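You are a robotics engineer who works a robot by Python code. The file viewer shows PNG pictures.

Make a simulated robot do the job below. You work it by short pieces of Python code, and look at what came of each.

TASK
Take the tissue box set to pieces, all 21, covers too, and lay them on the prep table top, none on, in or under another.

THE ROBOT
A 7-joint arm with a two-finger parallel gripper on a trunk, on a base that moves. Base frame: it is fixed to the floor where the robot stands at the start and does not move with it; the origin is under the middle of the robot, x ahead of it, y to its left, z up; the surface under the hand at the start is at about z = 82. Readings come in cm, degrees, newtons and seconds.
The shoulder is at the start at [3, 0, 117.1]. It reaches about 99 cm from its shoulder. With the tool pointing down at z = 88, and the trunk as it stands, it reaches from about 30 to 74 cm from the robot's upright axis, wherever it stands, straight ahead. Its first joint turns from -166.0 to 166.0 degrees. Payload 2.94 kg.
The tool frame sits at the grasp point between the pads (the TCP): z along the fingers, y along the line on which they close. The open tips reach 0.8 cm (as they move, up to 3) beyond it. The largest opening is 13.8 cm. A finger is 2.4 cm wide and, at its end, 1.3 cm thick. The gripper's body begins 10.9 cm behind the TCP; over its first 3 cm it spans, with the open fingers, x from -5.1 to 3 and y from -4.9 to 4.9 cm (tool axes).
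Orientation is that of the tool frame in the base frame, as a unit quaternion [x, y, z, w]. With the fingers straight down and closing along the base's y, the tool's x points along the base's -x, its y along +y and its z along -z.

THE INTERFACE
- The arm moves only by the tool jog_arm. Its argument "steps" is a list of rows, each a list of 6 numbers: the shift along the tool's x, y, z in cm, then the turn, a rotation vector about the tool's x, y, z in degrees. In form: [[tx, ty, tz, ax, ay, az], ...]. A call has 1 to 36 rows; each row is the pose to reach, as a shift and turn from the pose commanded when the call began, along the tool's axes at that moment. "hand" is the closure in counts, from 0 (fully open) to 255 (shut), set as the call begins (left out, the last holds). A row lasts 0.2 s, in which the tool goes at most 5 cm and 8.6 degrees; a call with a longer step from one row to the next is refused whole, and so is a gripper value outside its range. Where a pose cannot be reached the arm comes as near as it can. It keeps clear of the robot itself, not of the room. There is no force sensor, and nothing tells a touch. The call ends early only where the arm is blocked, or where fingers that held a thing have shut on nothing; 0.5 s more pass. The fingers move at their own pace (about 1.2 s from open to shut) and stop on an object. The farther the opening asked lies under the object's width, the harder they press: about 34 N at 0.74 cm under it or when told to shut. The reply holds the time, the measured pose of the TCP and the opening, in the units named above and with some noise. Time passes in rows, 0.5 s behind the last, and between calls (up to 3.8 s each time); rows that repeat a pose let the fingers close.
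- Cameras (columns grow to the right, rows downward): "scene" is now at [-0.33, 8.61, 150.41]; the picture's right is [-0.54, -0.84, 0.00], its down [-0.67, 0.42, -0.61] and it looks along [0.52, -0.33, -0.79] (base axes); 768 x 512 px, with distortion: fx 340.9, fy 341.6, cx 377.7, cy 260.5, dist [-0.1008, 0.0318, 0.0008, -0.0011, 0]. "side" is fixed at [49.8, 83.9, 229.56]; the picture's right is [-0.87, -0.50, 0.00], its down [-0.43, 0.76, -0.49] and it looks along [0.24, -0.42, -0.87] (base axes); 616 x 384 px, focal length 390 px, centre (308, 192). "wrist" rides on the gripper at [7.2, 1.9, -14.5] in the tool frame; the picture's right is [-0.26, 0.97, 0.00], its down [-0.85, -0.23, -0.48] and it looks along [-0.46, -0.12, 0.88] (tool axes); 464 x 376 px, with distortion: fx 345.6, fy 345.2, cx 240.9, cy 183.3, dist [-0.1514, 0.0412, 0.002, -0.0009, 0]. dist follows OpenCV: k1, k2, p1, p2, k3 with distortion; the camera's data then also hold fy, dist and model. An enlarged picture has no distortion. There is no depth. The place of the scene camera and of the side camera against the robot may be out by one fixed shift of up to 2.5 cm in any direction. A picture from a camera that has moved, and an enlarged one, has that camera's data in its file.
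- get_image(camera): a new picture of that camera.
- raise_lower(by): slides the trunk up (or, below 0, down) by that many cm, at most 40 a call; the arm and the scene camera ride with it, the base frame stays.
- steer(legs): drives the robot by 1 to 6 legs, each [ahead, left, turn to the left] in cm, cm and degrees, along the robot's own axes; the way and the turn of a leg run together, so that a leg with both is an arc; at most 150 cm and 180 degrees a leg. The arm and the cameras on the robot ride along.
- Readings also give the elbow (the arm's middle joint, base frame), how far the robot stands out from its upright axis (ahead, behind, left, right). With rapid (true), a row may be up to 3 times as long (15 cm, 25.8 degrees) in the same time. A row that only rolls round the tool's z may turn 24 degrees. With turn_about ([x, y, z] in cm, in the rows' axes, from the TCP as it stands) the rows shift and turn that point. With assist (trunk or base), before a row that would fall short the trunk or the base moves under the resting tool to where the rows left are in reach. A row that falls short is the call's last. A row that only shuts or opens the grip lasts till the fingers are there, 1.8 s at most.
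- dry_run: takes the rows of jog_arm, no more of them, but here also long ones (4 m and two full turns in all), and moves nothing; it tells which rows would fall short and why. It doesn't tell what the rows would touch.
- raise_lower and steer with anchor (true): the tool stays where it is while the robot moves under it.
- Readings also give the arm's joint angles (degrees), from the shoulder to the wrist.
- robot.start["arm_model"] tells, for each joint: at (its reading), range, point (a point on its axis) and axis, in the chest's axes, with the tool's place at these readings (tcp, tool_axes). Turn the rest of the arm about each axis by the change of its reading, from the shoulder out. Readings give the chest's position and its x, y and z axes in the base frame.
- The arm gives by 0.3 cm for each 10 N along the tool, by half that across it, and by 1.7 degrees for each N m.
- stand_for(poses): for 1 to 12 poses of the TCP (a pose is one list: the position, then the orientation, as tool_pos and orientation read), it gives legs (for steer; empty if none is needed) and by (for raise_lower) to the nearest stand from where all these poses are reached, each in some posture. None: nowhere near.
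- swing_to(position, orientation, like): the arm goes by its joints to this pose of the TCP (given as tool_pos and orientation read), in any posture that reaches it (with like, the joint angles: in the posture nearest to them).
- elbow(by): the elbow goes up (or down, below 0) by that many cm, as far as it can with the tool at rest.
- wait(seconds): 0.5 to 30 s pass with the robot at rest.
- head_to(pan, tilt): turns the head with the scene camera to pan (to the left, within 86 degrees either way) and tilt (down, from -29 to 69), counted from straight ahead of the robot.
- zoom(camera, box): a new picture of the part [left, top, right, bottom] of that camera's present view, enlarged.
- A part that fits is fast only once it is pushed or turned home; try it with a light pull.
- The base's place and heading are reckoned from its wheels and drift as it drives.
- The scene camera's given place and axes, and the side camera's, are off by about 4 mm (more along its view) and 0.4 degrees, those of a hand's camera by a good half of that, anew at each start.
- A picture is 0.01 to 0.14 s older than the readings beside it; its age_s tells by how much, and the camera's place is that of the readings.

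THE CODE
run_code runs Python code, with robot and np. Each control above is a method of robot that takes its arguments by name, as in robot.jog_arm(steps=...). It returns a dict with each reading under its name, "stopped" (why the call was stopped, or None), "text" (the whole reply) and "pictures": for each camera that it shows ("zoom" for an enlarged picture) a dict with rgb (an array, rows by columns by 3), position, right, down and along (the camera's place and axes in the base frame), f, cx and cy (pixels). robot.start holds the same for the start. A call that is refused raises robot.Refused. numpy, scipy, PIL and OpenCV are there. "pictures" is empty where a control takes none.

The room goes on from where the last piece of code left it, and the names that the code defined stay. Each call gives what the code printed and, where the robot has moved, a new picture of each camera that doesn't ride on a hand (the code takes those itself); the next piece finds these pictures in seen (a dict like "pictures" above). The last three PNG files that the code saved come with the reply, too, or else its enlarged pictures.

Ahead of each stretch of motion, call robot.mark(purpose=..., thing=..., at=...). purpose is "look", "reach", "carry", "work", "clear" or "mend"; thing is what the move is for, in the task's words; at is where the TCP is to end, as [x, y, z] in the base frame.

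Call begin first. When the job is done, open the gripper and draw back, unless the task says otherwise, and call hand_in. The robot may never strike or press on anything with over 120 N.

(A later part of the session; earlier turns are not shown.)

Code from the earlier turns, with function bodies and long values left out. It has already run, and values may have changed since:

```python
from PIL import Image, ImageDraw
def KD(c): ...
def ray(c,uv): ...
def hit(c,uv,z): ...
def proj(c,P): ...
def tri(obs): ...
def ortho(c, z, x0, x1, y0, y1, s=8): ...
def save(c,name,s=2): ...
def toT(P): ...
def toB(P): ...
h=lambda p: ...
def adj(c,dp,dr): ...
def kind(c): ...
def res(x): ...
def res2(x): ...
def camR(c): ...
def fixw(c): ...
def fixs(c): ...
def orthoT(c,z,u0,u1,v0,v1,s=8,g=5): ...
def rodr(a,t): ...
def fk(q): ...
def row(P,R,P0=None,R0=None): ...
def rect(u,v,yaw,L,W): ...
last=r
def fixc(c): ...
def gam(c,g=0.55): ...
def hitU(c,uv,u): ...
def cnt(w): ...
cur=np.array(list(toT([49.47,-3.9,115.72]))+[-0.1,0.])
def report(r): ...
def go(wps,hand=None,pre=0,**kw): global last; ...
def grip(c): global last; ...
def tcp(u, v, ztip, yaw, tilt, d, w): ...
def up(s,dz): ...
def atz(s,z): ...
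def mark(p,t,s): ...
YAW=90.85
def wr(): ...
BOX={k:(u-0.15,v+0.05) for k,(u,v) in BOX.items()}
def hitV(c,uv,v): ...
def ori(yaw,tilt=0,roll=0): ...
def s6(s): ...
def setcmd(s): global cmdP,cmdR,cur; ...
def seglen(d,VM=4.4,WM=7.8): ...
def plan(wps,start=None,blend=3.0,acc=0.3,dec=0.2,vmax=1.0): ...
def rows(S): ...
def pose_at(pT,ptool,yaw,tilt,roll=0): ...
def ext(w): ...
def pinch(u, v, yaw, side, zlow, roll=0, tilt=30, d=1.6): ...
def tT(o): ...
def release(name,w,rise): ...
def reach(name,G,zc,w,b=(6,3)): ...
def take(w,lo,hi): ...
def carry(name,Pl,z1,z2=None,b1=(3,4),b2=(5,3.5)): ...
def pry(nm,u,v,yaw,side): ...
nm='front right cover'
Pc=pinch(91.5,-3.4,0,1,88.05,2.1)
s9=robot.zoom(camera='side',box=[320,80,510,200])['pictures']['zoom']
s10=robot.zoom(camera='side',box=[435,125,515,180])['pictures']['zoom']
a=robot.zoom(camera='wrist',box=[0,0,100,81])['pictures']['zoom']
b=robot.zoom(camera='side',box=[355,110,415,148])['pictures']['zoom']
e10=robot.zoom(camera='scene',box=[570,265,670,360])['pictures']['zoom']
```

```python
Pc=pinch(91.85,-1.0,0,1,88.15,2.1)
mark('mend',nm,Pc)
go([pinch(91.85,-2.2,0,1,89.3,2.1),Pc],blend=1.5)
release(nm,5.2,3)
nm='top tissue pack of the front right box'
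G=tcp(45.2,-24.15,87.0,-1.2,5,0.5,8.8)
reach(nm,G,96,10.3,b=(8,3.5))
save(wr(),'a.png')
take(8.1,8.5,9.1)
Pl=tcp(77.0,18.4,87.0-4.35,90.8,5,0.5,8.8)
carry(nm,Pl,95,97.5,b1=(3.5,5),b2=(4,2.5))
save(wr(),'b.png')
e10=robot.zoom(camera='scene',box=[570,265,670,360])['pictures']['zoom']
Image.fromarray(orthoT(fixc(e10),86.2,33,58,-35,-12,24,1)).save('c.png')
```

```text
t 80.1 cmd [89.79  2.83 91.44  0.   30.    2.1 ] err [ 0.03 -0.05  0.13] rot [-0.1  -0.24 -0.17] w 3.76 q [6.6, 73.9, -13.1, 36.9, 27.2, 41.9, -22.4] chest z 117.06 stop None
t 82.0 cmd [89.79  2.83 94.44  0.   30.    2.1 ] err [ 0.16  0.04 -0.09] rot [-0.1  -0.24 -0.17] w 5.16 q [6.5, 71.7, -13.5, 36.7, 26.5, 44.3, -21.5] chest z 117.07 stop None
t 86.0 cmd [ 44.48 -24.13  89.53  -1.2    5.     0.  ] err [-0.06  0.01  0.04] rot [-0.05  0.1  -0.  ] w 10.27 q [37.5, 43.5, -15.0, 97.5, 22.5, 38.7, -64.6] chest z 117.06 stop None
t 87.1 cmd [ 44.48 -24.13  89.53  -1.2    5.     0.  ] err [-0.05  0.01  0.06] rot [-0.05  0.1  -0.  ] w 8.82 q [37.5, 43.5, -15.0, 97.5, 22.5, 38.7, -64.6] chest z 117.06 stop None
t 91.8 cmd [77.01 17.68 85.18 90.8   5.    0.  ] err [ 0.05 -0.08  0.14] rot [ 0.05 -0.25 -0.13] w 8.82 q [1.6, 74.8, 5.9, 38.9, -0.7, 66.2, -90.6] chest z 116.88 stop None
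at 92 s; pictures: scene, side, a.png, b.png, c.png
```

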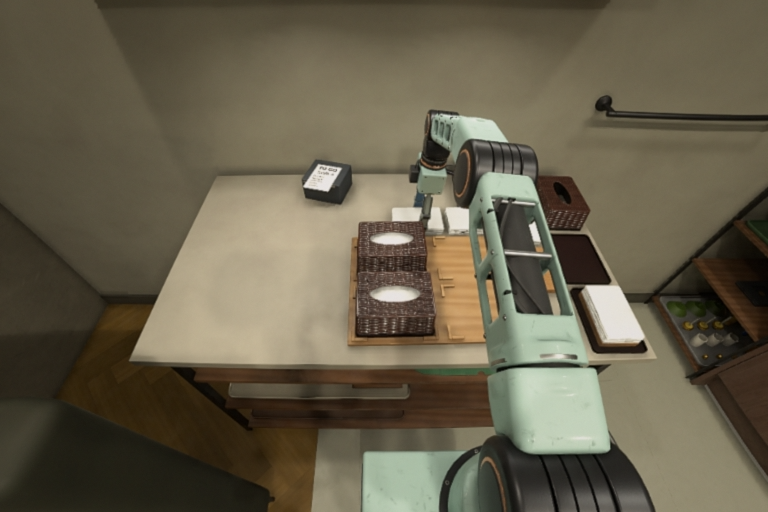

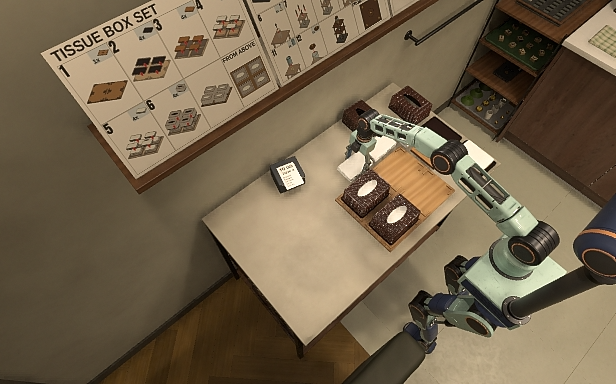

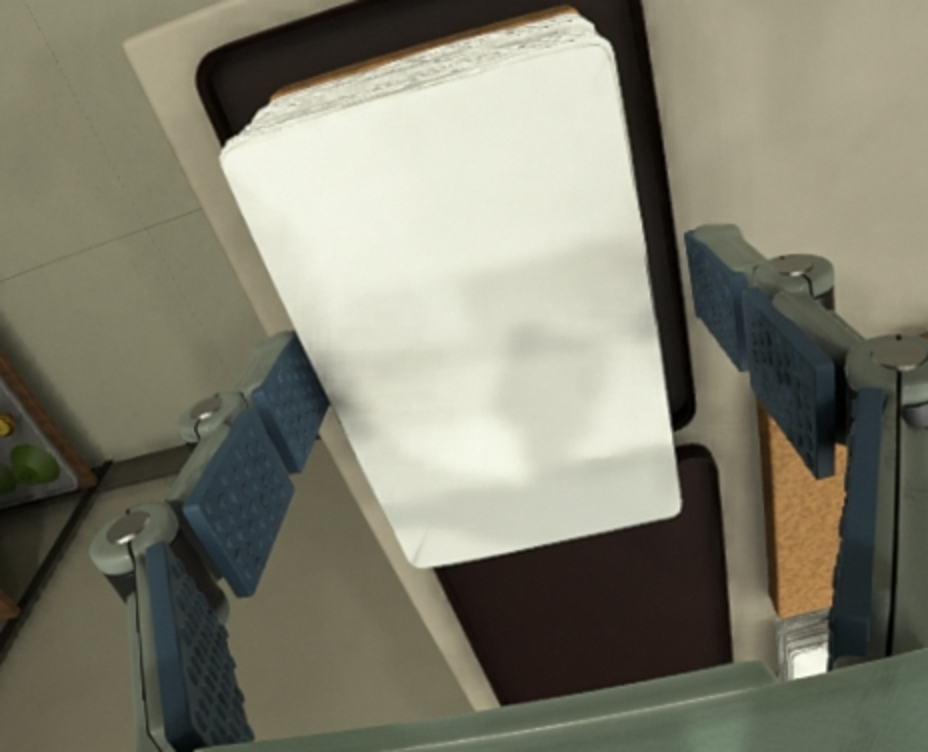

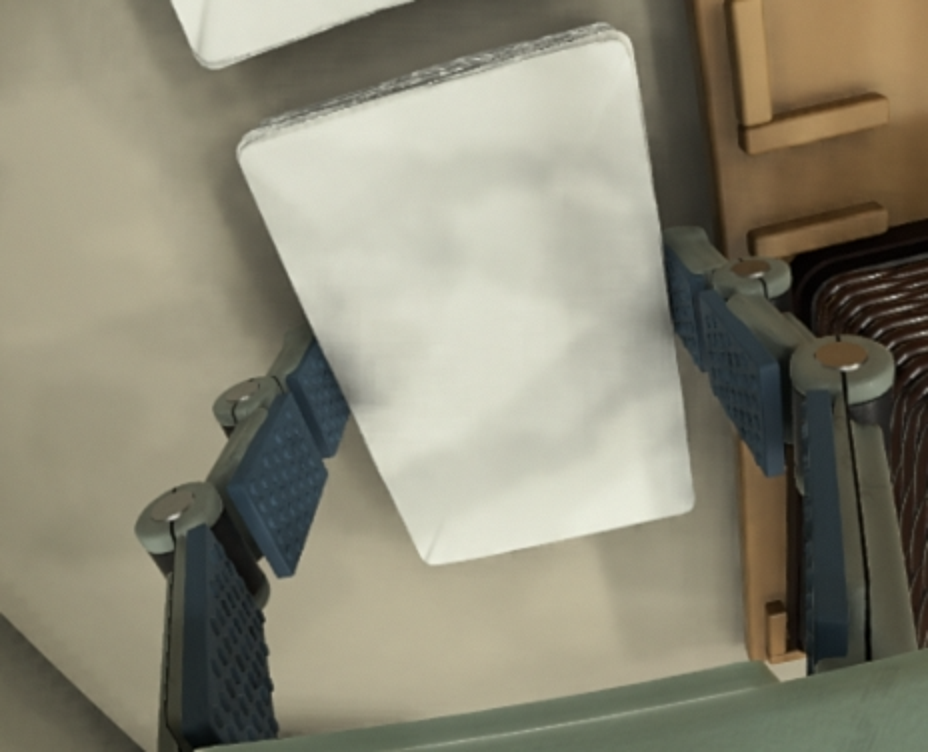

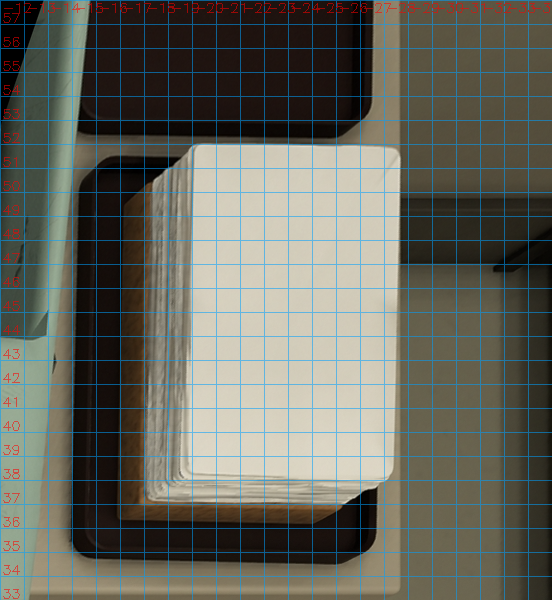

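```python
release(nm,9.4,10)
nm='lower tissue pack of the front right box'
G=tcp(45.15,-24.45,84.7,-1.4,15,2,8.8)
mark('reach',nm,G);go([atz(G,94.5),G],hand=cnt(10.3),blend=[(8,4)])
save(wr(),'a.png')
take(8.1,8.5,9.1)
Pl=tcp(76.9,34.1,84.7-1.85,90.8,15,2,8.8)
mark('carry',nm,Pl)
mid=0.5*(s6(G)+s6(Pl));mid[2]=97.5
go([atz(cur,93.5),mid,atz(Pl,97.5),Pl],blend=[(3.5,5),(12,12),(4,2.5)])
save(wr(),'b.png')
e10=robot.zoom(camera='scene',box=[510,265,670,370])['pictures']['zoom']
Image.fromarray(orthoT(fixc(e10),83.7,33,58,-35,-2,24,1)).save('c.png')
```

```text
t 94.1 cmd [77.01 17.68 95.18 90.8   5.    0.  ] err [-0.08  0.12  0.1 ] rot [ 0.05 -0.25 -0.13] w 9.38 q [1.7, 66.6, 6.3, 38.8, -0.9, 74.5, -89.8] chest z 116.87 stop None
t 97.9 cmd [ 42.49 -24.39  87.16  -1.4   15.     0.  ] err [ 0.   -0.05 -0.02] rot [-0.05 -0.08 -0.2 ] w 10.28 q [51.3, 42.3, -4.5, 106.2, 35.3, 26.5, -84.0] chest z 116.92 stop None
t 99.0 cmd [ 42.49 -24.39  87.16  -1.4   15.     0.  ] err [ 0.   -0.05  0.01] rot [-0.16 -0.1  -0.21] w 8.8 q [51.3, 42.3, -4.5, 106.2, 35.3, 26.4, -84.0] chest z 116.93 stop None
t 104.2 cmd [76.94 31.44 85.31 90.8  15.    0.  ] err [0.14 0.05 0.13] rot [ 0.11 -0.27 -0.12] w 8.8 q [-4.4, 78.0, 11.7, 34.0, 3.8, 66.5, -85.7] chest z 116.84 stop None
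at 104 s; pictures: scene, side, a.png, b.png, c.png
```

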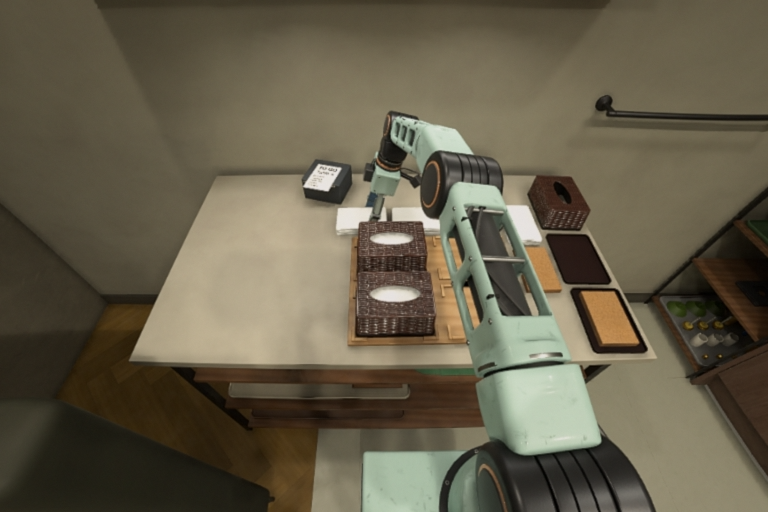

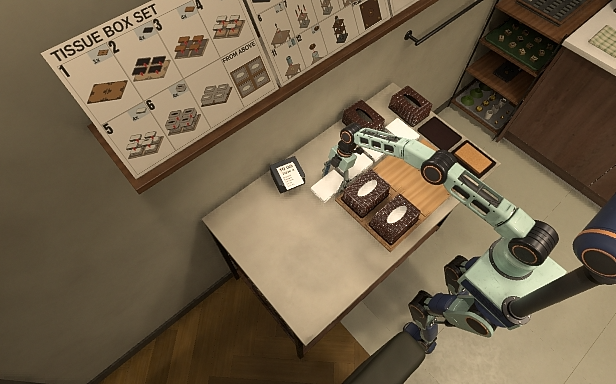

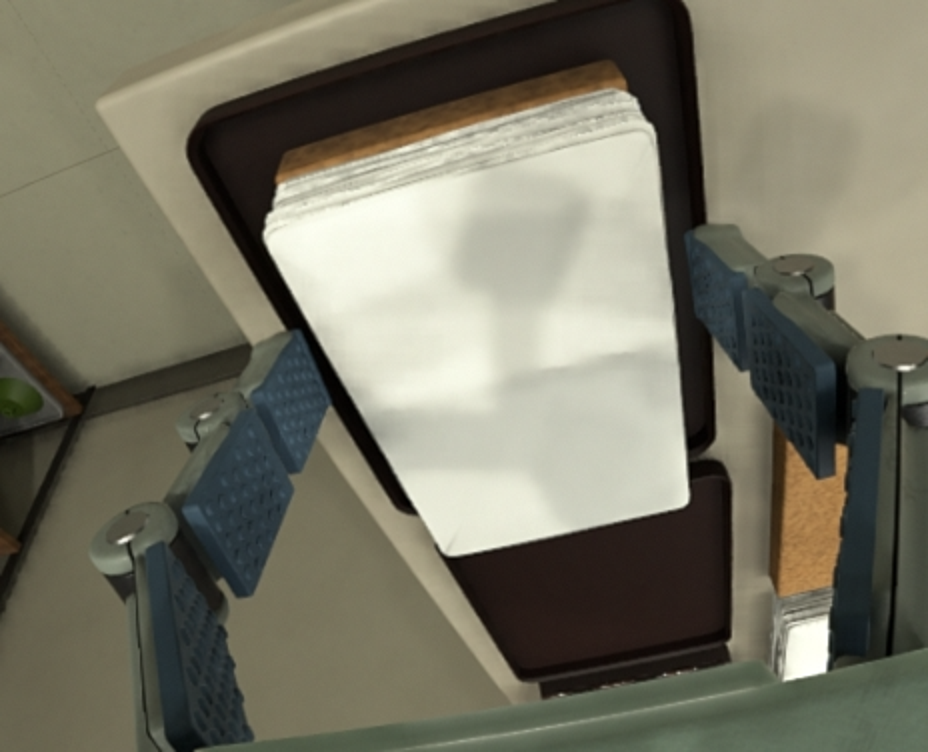

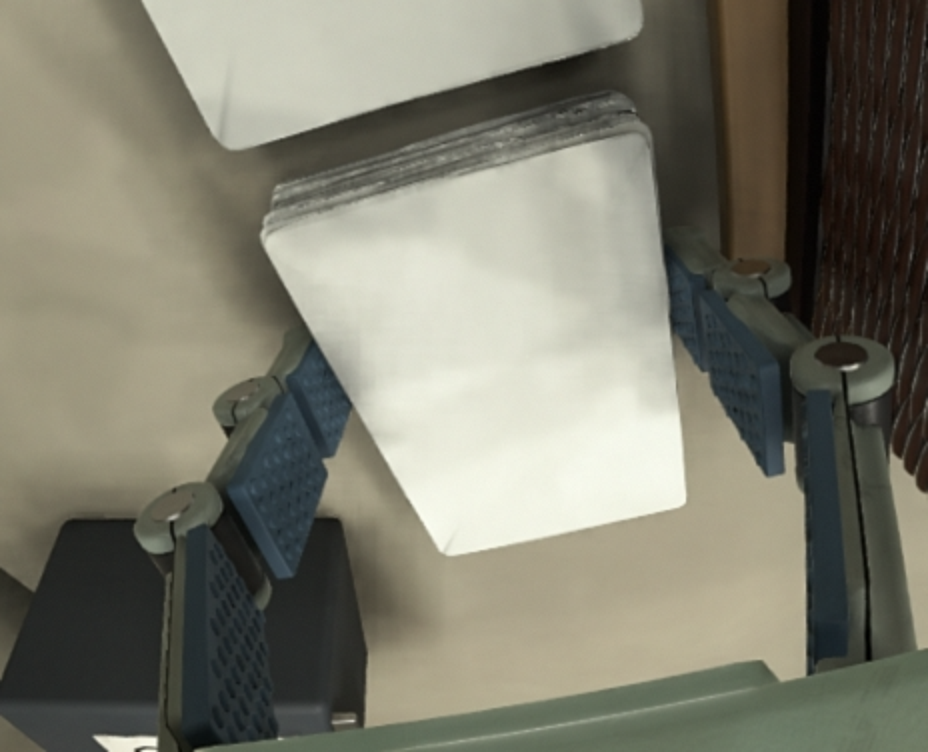

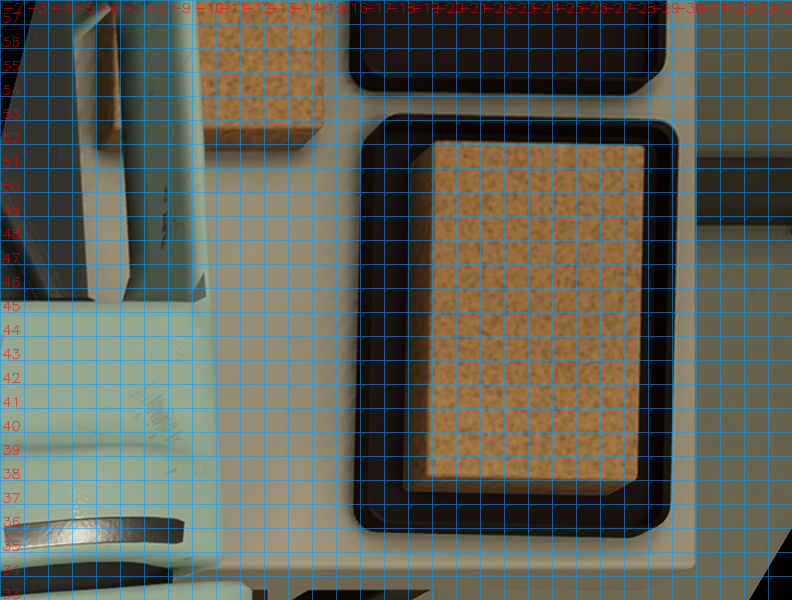

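```python
release(nm,9.4,10.5)
nm='riser of the front right box'
G=tcp(45.15,-24.45,82.9,-1.4,0,0,8.8)
mark('reach',nm,G);go([atz(G,94),G],hand=cnt(10.1),blend=[(8,4.5)])
take(8.1,8.5,9.1)
Pl=tcp(43.9,-11.75,82.9-0.25,0,0,0,8.8)
carry(nm,Pl,G[2]+4.2,b1=(2.2,3),b2=(3,2.2))
save(wr(),'a.png')
assert 8.5<last['grip_width']<9.1 and abs(toT(last['tool_pos'])[2]-cur[2])<0.35
release(nm,9.4,4)
nm='front left box'
G=tcp(*BOX['FL'],87.2,YAW,30,-0.5,11.9);Pl=tcp(43.2,47.0,87.2-1.0,90,30,-0.5,11.9)
reach(nm,G,96.5,13.3,b=(5,3))
take(11.0,11.6,12.2)
mark('carry',nm+' (base with its contents and cover)',Pl)
go([up(G,3.0)])
save(wr(),'b.png')
s9=robot.zoom(camera='side',box=[330,160,460,260])['pictures']['zoom'];save(gam(s9,0.8),'c.png')
```

```text
t 106.5 cmd [76.94 31.44 95.81 90.8  15.    0.  ] err [-0.02 -0.04 -0.08] rot [ 0.12  0.14 -0.07] w 9.42 q [-4.4, 70.1, 12.1, 32.6, 3.7, 75.9, -83.3] chest z 116.84 stop None
t 111.0 cmd [ 45.15 -24.45  85.44  -1.4    0.     0.  ] err [ 0.09  0.03 -0.05] rot [ 0.11  0.02 -0.12] w 10.08 q [35.0, 51.0, -16.5, 91.4, 19.9, 40.5, -59.5] chest z 116.87 stop None
t 112.1 cmd [ 45.15 -24.45  85.44  -1.4    0.     0.  ] err [ 0.1  -0.01 -0.03] rot [ 0.    0.   -0.12] w 8.8 q [35.0, 51.0, -16.5, 91.4, 19.9, 40.6, -59.6] chest z 116.87 stop None
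t 114.6 cmd [ 43.9  -11.75  85.19   0.     0.     0.  ] err [ 0.02  0.13 -0.01] rot [ 0.09  0.13 -0.13] w 8.8 q [25.0, 41.7, -14.0, 112.4, 19.9, 28.3, -53.2] chest z 116.87 stop None
t 116.4 cmd [ 43.9  -11.75  89.19   0.     0.     0.  ] err [-0.02 -0.04  0.04] rot [-0.02  0.11 -0.13] w 9.41 q [22.2, 36.7, -17.6, 112.9, 19.3, 33.2, -52.7] chest z 116.85 stop None
t 120.9 cmd [46.94 25.76 88.65 90.85 30.    0.  ] err [0.08 0.07 0.05] rot [-0.24  0.25 -0.12] w 13.29 q [23.9, 39.2, 22.9, 123.2, 34.6, 27.8, -128.0] chest z 116.89 stop None
t 122.1 cmd [46.94 25.76 88.65 90.85 30.    0.  ] err [0.09 0.05 0.09] rot [-0.23  0.21  0.03] w 11.86 q [23.9, 39.1, 22.9, 123.3, 34.6, 27.8, -128.0] chest z 116.89 stop None
t 123.3 cmd [46.94 25.76 91.65 90.85 30.    0.  ] err [-0.03  0.02  0.04] rot [-0.3   0.16 -0.15] w 11.86 q [23.8, 34.2, 22.8, 123.8, 33.9, 31.7, -125.3] chest z 116.89 stop None
at 123 s; pictures: scene, side, a.png, b.png, c.png
```

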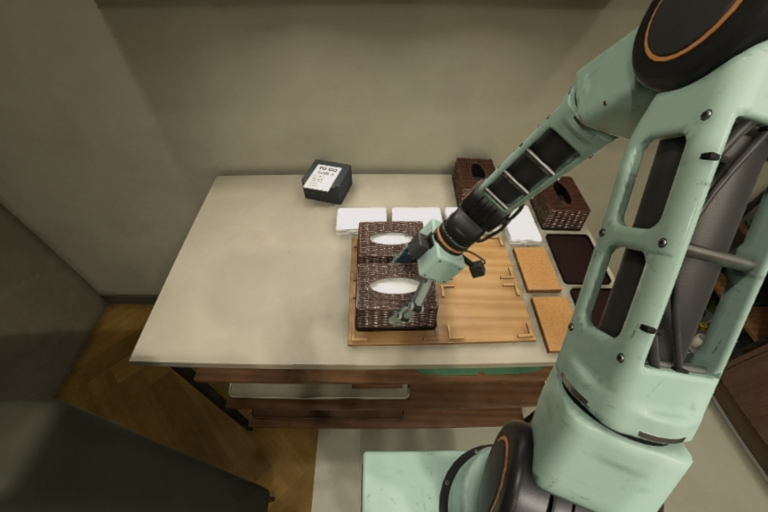

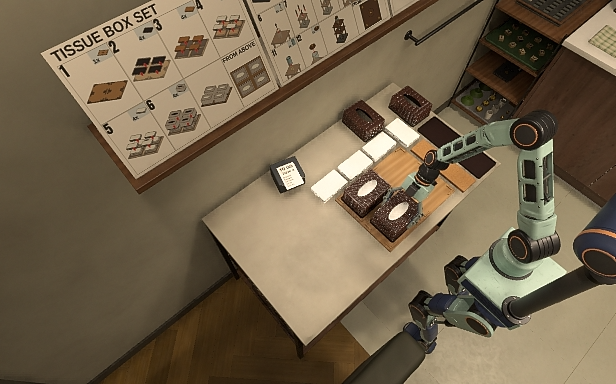

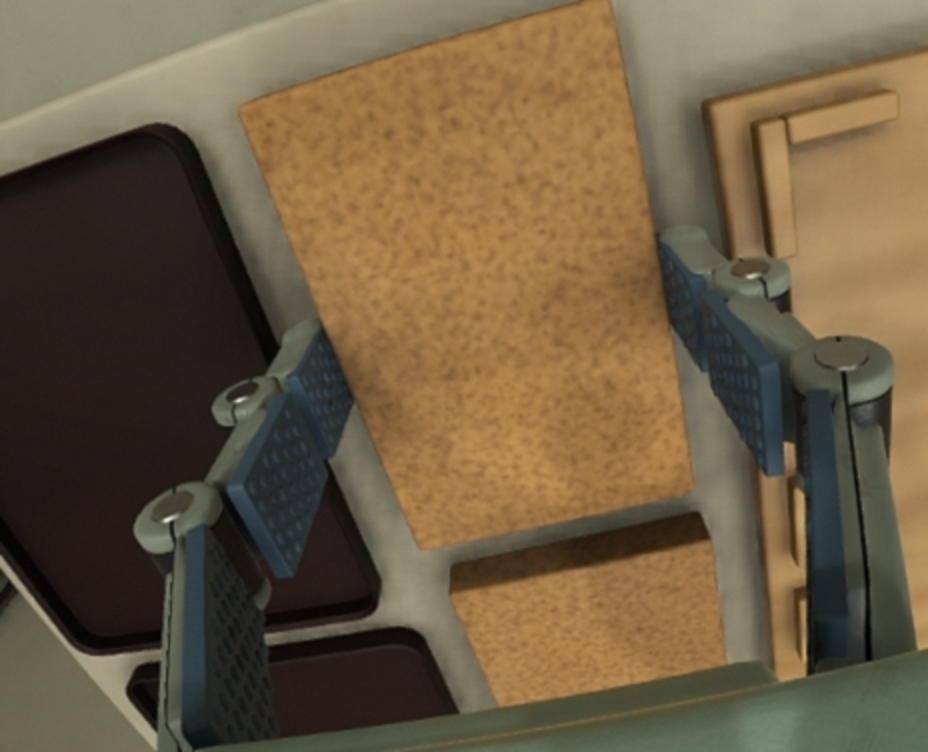

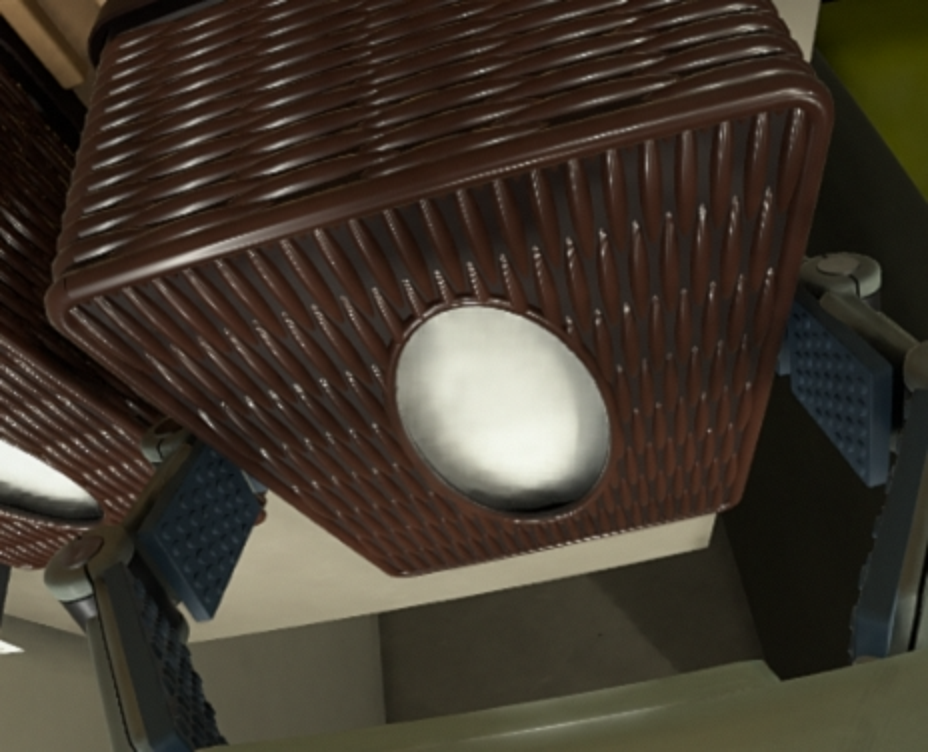

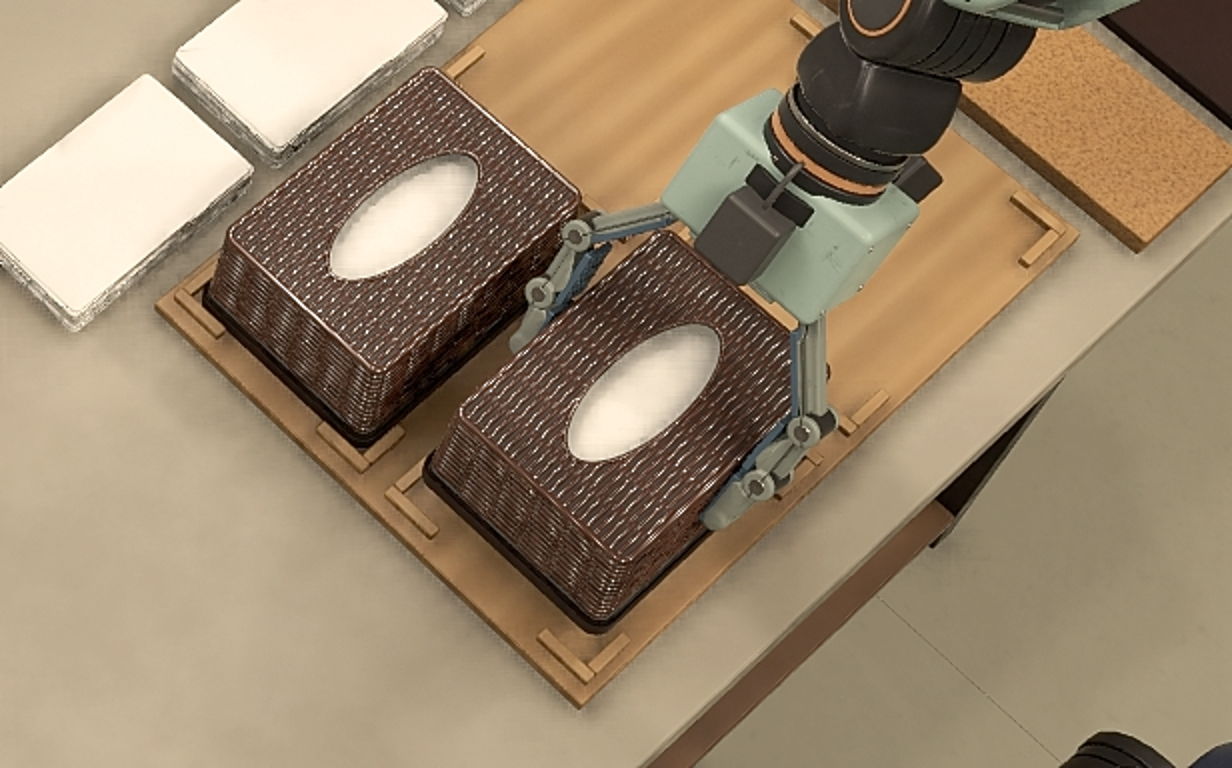

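```python
Pl=tcp(43.3,47.0,87.2-1.0,90,30,-0.5,11.9)
go([atz(Pl,cur[2]),Pl],blend=[(3,2)])
release(nm,12.9,6)
H=pinch(43.3,47.0,90,1,91.0,-3)
nm='front left cover'
mark('reach',nm,H)
go([H],hand=cnt(5.0))
W5=wr();save(W5,'a.png')
Image.fromarray(orthoT(fixw(W5),89.55,33,54,35,59,36,1)).save('b.png')
```

```text
t 125.7 cmd [43.3  46.66 87.65 90.   30.    0.  ] err [0.03 0.06 0.04] rot [0.12 0.24 0.36] w 11.86 q [0.4, 43.7, 31.5, 122.2, 43.4, 10.0, -111.1] chest z 116.88 stop None
t 127.8 cmd [43.3  46.66 93.65 90.   30.    0.  ] err [ 0.    0.04 -0.11] rot [0.03 0.34 0.23] w 12.81 q [-4.0, 32.3, 26.6, 123.2, 44.0, 19.4, -105.7] chest z 117.03 stop None
t 129.0 cmd [39.19 44.94 94.06 90.   30.   -3.  ] err [-0.    0.08  0.01] rot [ 0.21 -0.23  0.03] w 4.96 q [6.7, 29.6, 39.4, 133.8, 50.7, 9.3, -114.1] chest z 117.04 stop None
at 129 s; pictures: scene, side, a.png, b.png
```

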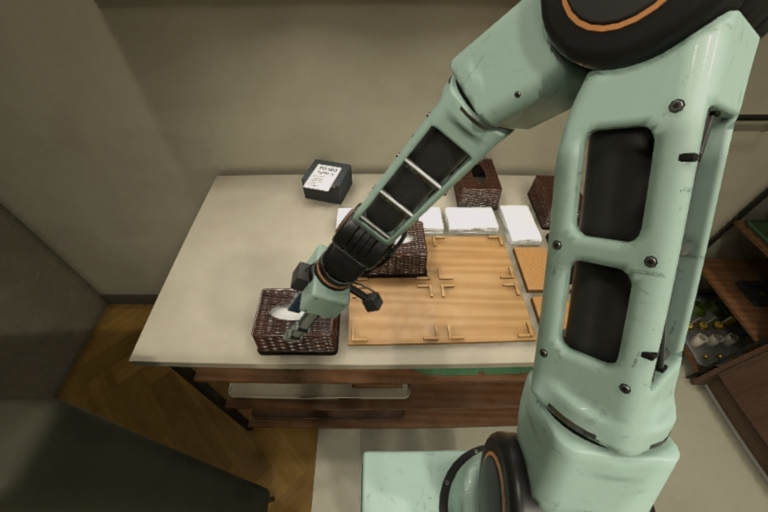

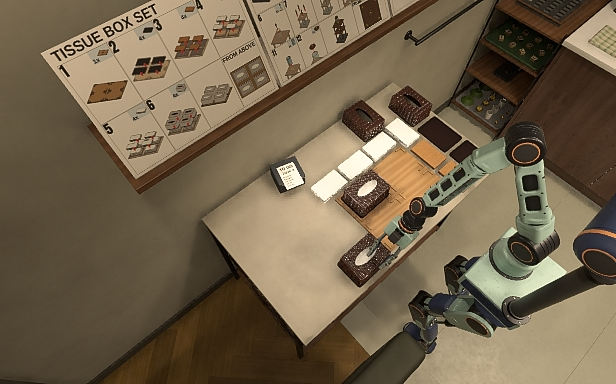

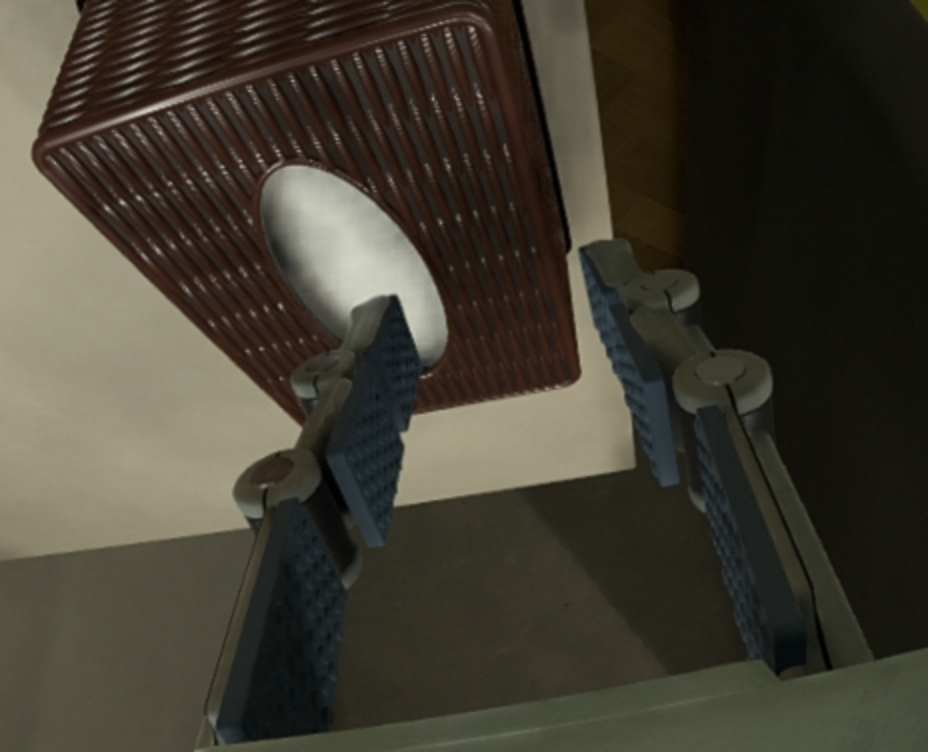

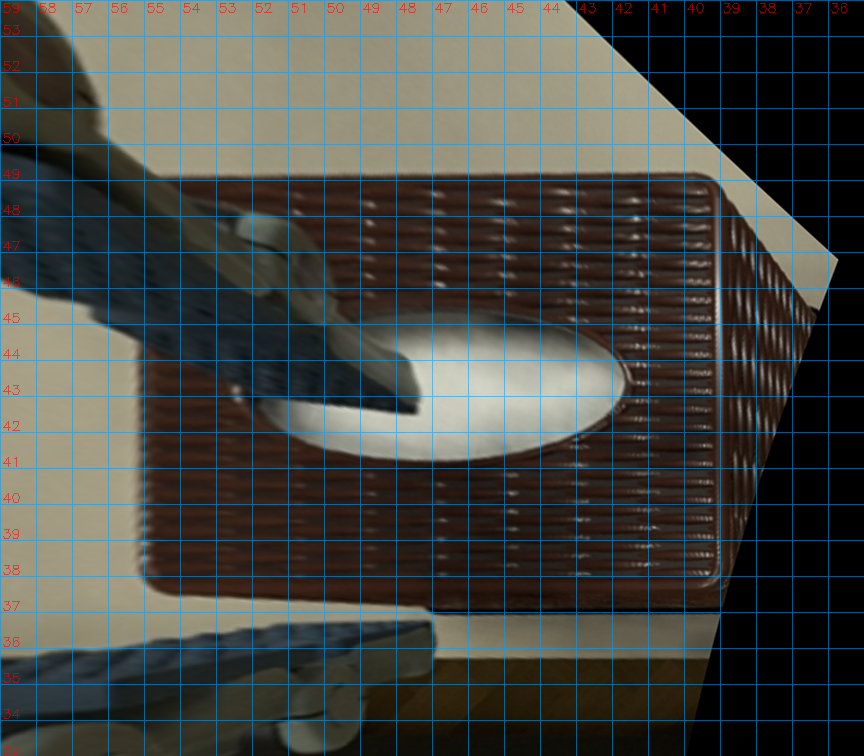

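```python
pry(nm,43.35,47.05,90,1)
save(wr(),'a.png')
s9=robot.zoom(camera='side',box=[320,230,410,295])['pictures']['zoom'];save(gam(s9,0.7),'b.png')
e9=robot.zoom(camera='scene',box=[240,280,360,365])['pictures']['zoom'];save(gam(e9,0.7),'c.png',1)
```

```text
t 130.0 cmd [39.24 44.99 91.41 90.   30.   -3.  ] err [0.04 0.04 0.27] rot [ 0.33 -0.49  0.13] w 4.56 q [9.5, 36.0, 42.7, 133.7, 50.0, 3.4, -116.9] chest z 117.01 stop None
t 131.2 cmd [39.24 44.99 91.41 90.   30.   -3.  ] err [0.05 0.05 0.29] rot [-0.03 -0.81  0.13] w 3.83 q [9.1, 35.8, 42.5, 133.7, 50.0, 3.2, -116.8] chest z 117.0 stop None
t 132.7 cmd [40.07 44.99 91.81 90.   30.    8.  ] err [0.11 0.01 0.36] rot [-0.19 -1.29  0.73] w 3.72 q [-2.7, 33.7, 25.9, 124.9, 43.2, 23.5, -105.0] chest z 116.99 stop None
at 133 s; pictures: scene, side, a.png, b.png, c.png
```

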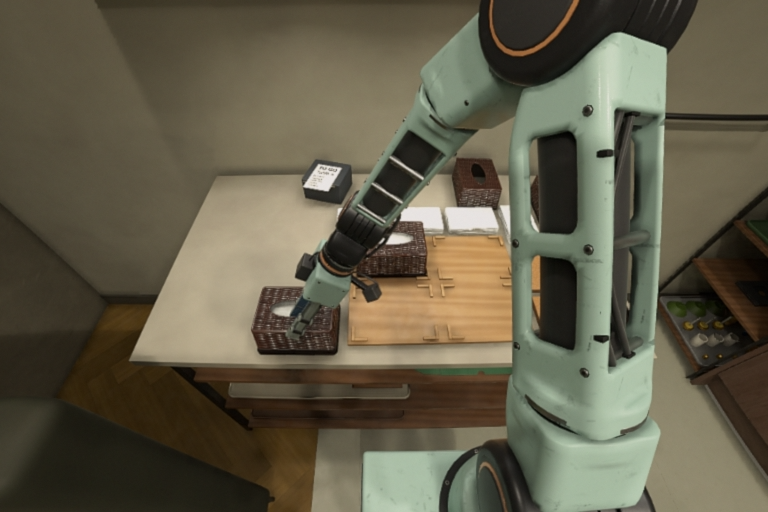

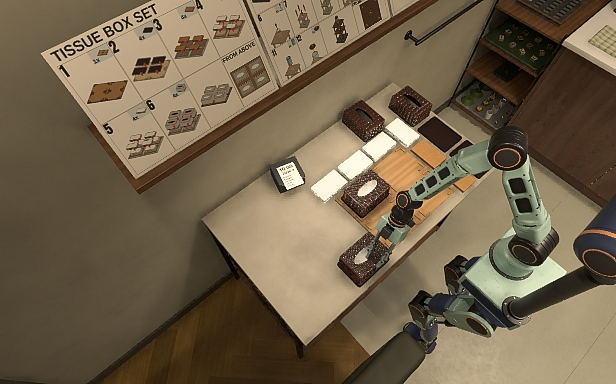

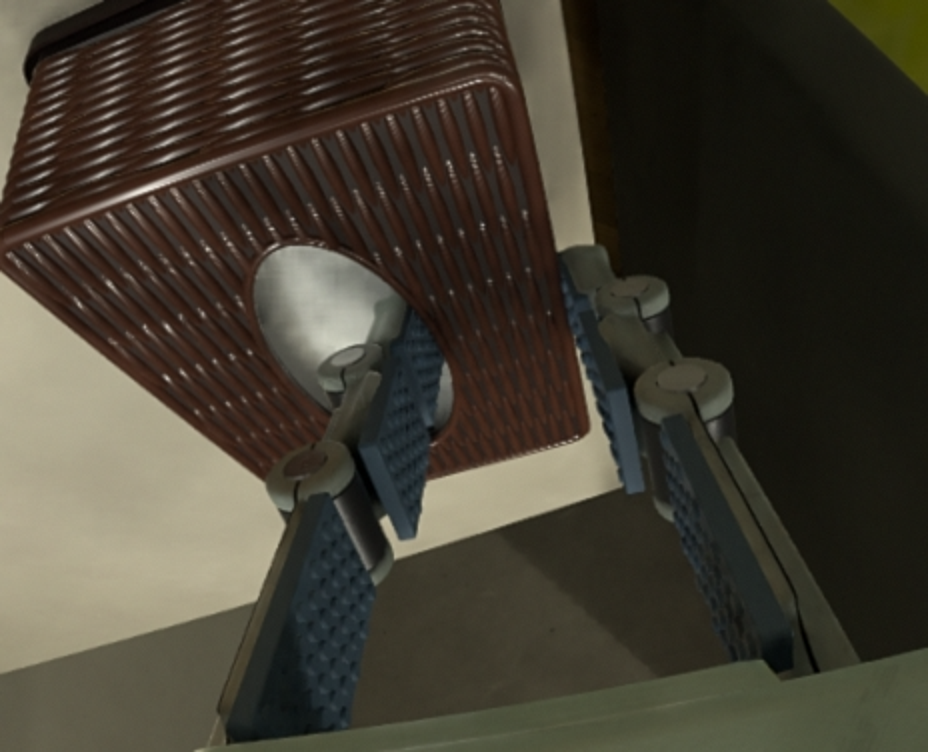

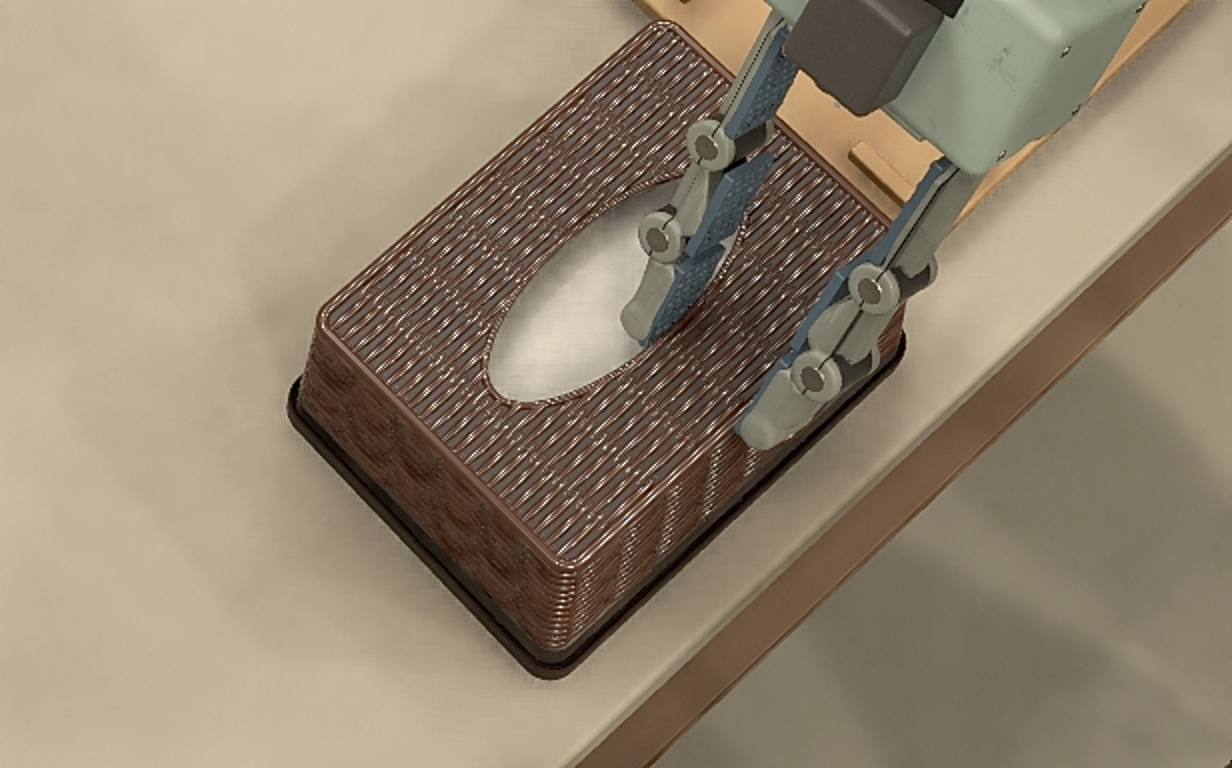

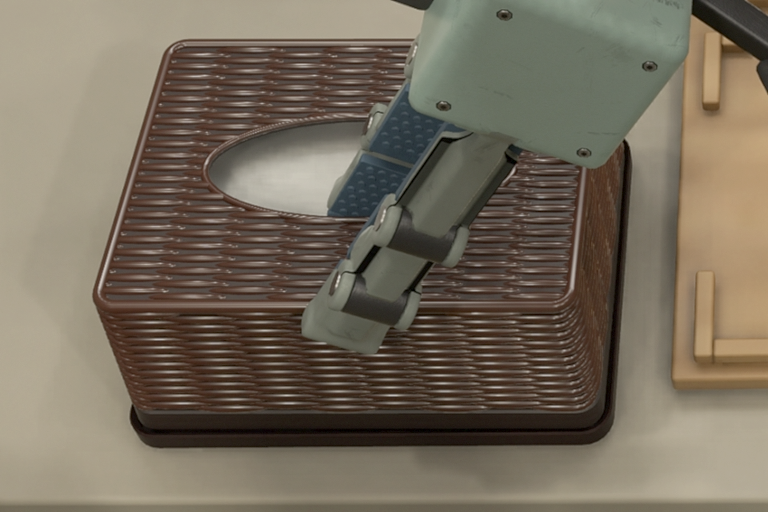

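```python
Pc=pinch(91.6,13.5,0,1,88.15,2.3)
mark('carry',nm,Pc)
go([pinch(43.7,47.05,90,1,89.6,5.5),pinch(43.55,47.05,90,1,92,2.3),pinch(43.5,47.05,90,1,100,2.3),pinch(91.6,13.5,0,1,99.5,2.3),Pc],blend=[(1,1),(1,1),(4,4),(5,3.5)])
save(wr(),'a.png')
s9=robot.zoom(camera='side',box=[260,80,440,220])['pictures']['zoom'];save(gam(s9,0.8),'b.png')
s10=robot.zoom(camera='side',box=[320,230,410,295])['pictures']['zoom']
e10=robot.zoom(camera='scene',box=[240,280,360,365])['pictures']['zoom']
Image.fromarray(np.hstack([orthoT(fixs(s10),88.6,33,54,35,59,28,1),orthoT(fixc(e10),88.6,33,54,35,59,28,1)])).save('c.png')
```

```text
t 137.7 cmd [89.54 17.32 91.44  0.   30.    2.3 ] err [ 0.01 -0.03 -0.04] rot [-0.11  0.01 -0.12] w 3.72 q [-8.9, 70.6, -20.5, 45.6, 29.9, 37.2, -11.9] chest z 116.83 stop None
at 138 s; pictures: scene, side, a.png, b.png, c.png
```

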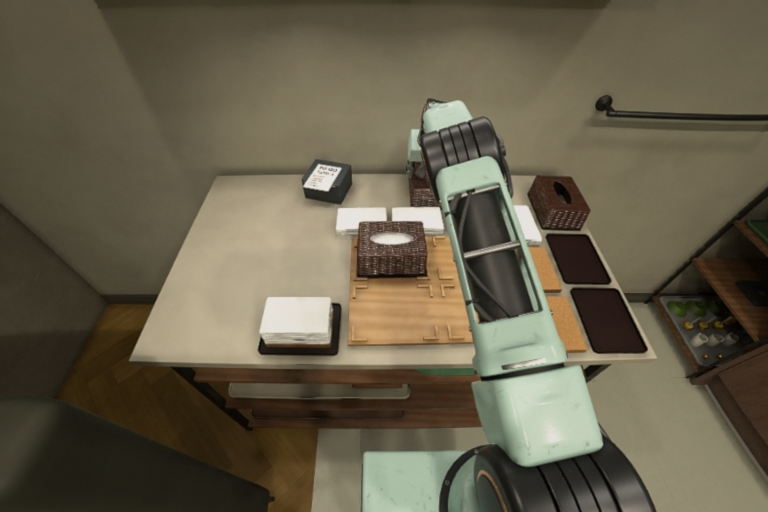

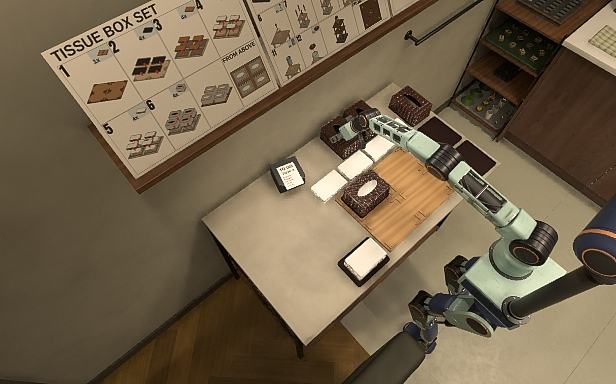

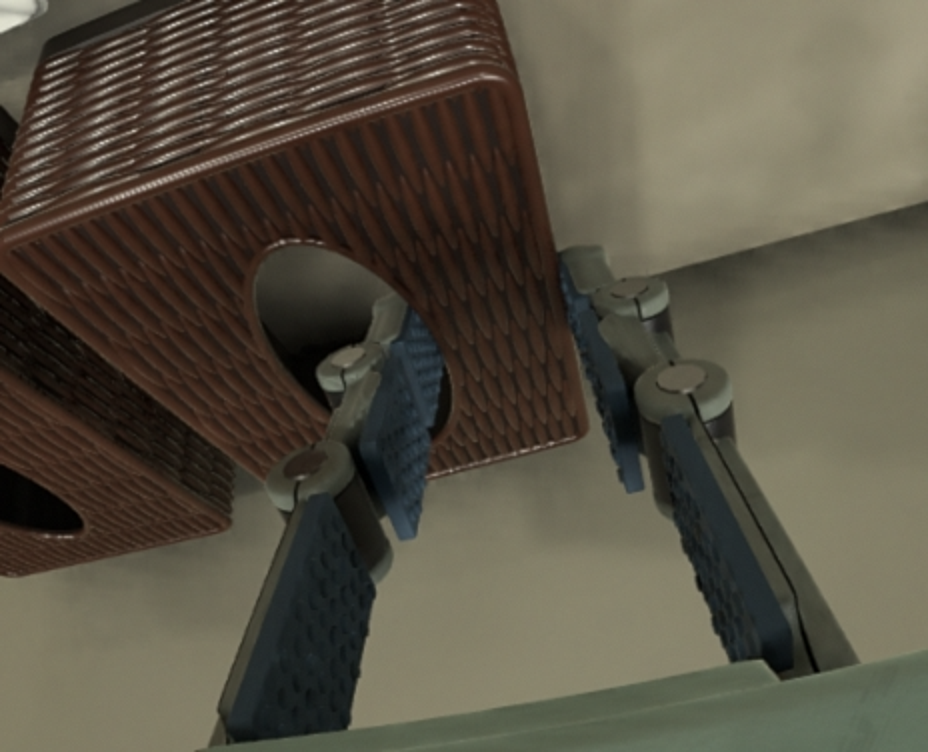

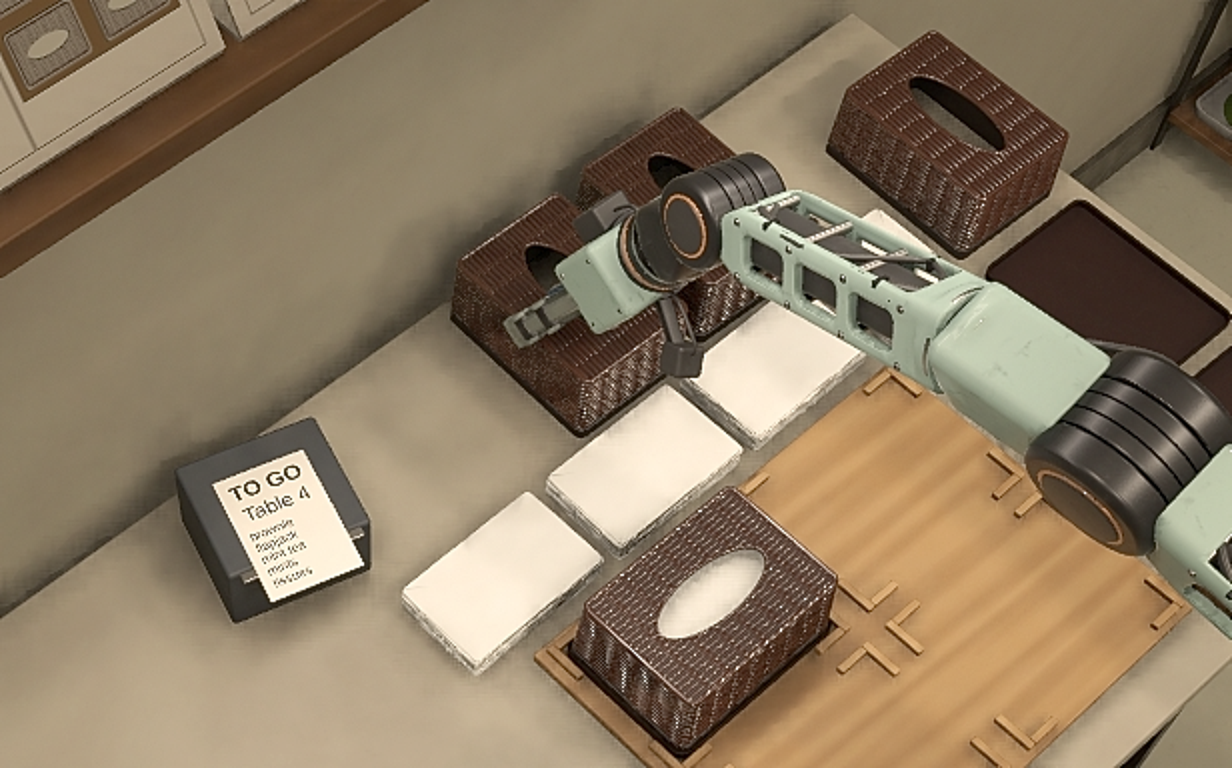

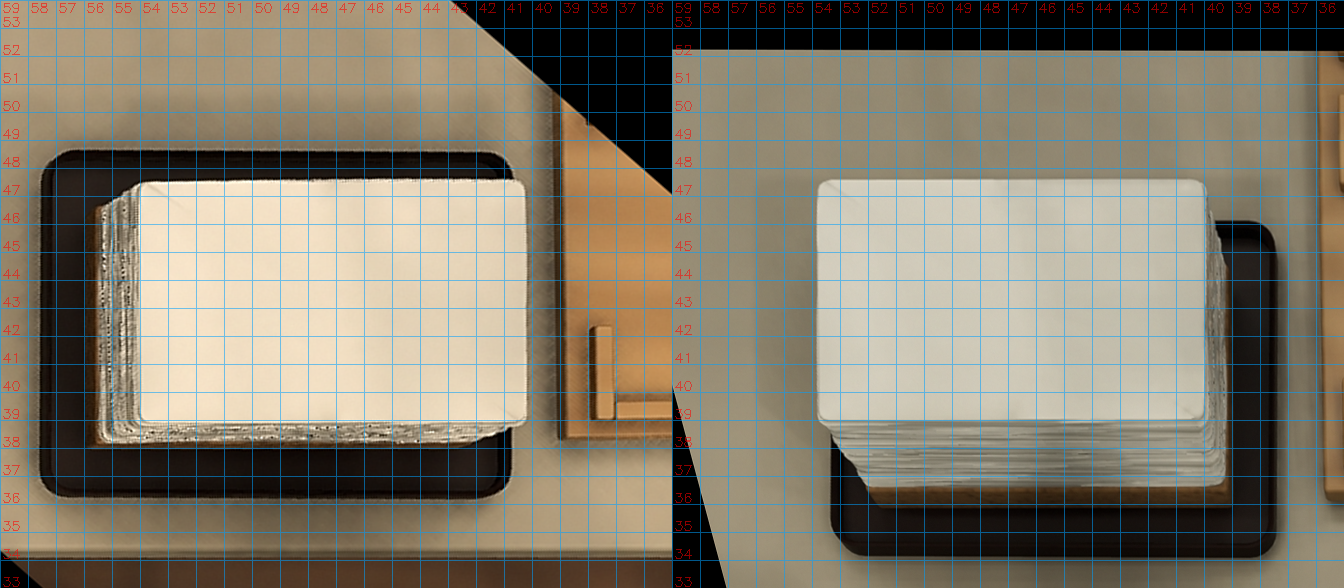

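```python
Pl=tcp(44.0,78.0,87.05-4.35,0,14,1,8.8)
G=tcp(43.05,46.9,87.05,90.1,14,1,8.8)
print(robot.dry_run(steps=rows([s6(x) for x in [up(cur,5),atz(G,96),G,up(G,4),up(Pl,7),Pl]]))['text'])
release(nm,5.2,3)
nm='top tissue pack of the front left box'
reach(nm,G,97,10.3,b=(6,3.5))
save(wr(),'a.png')
take(8.1,8.5,9.1)
carry(nm,Pl,G[2]+3.5,91,b1=(2,4),b2=(5,3.5))
save(wr(),'b.png')
e10=robot.zoom(camera='scene',box=[115,270,360,380])['pictures']['zoom'];save(e10,'c.png',1)
```

```text
every row is in reach
t 139.6 cmd [89.54 17.32 94.44  0.   30.    2.3 ] err [-0.03  0.03  0.07] rot [-0.11  0.01 -0.12] w 5.18 q [-9.2, 67.9, -21.0, 45.8, 29.1, 39.6, -11.2] chest z 116.83 stop None
t 143.8 cmd [43.05 45.28 89.52 90.1  14.    0.  ] err [ 0.04  0.05 -0.05] rot [ 0.06  0.13 -0.02] w 10.34 q [-24.0, 34.4, 11.7, 117.8, 14.7, 21.4, -70.3] chest z 117.08 stop None
t 144.8 cmd [43.05 45.28 89.52 90.1  14.    0.  ] err [ 0.04  0.02 -0.03] rot [ 0.06  0.13 -0.02] w 8.81 q [-23.9, 34.4, 11.7, 117.9, 14.7, 21.3, -70.3] chest z 117.07 stop None
t 148.9 cmd [42.38 78.   85.17  0.   14.    0.  ] err [0.13 0.06 0.  ] rot [ 0.14 -0.07  0.1 ] w 8.81 q [-77.4, 78.0, -34.8, 40.5, 24.1, 60.8, 59.3] chest z 117.03 stop None
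at 149 s; pictures: scene, side, a.png, b.png, c.png
```

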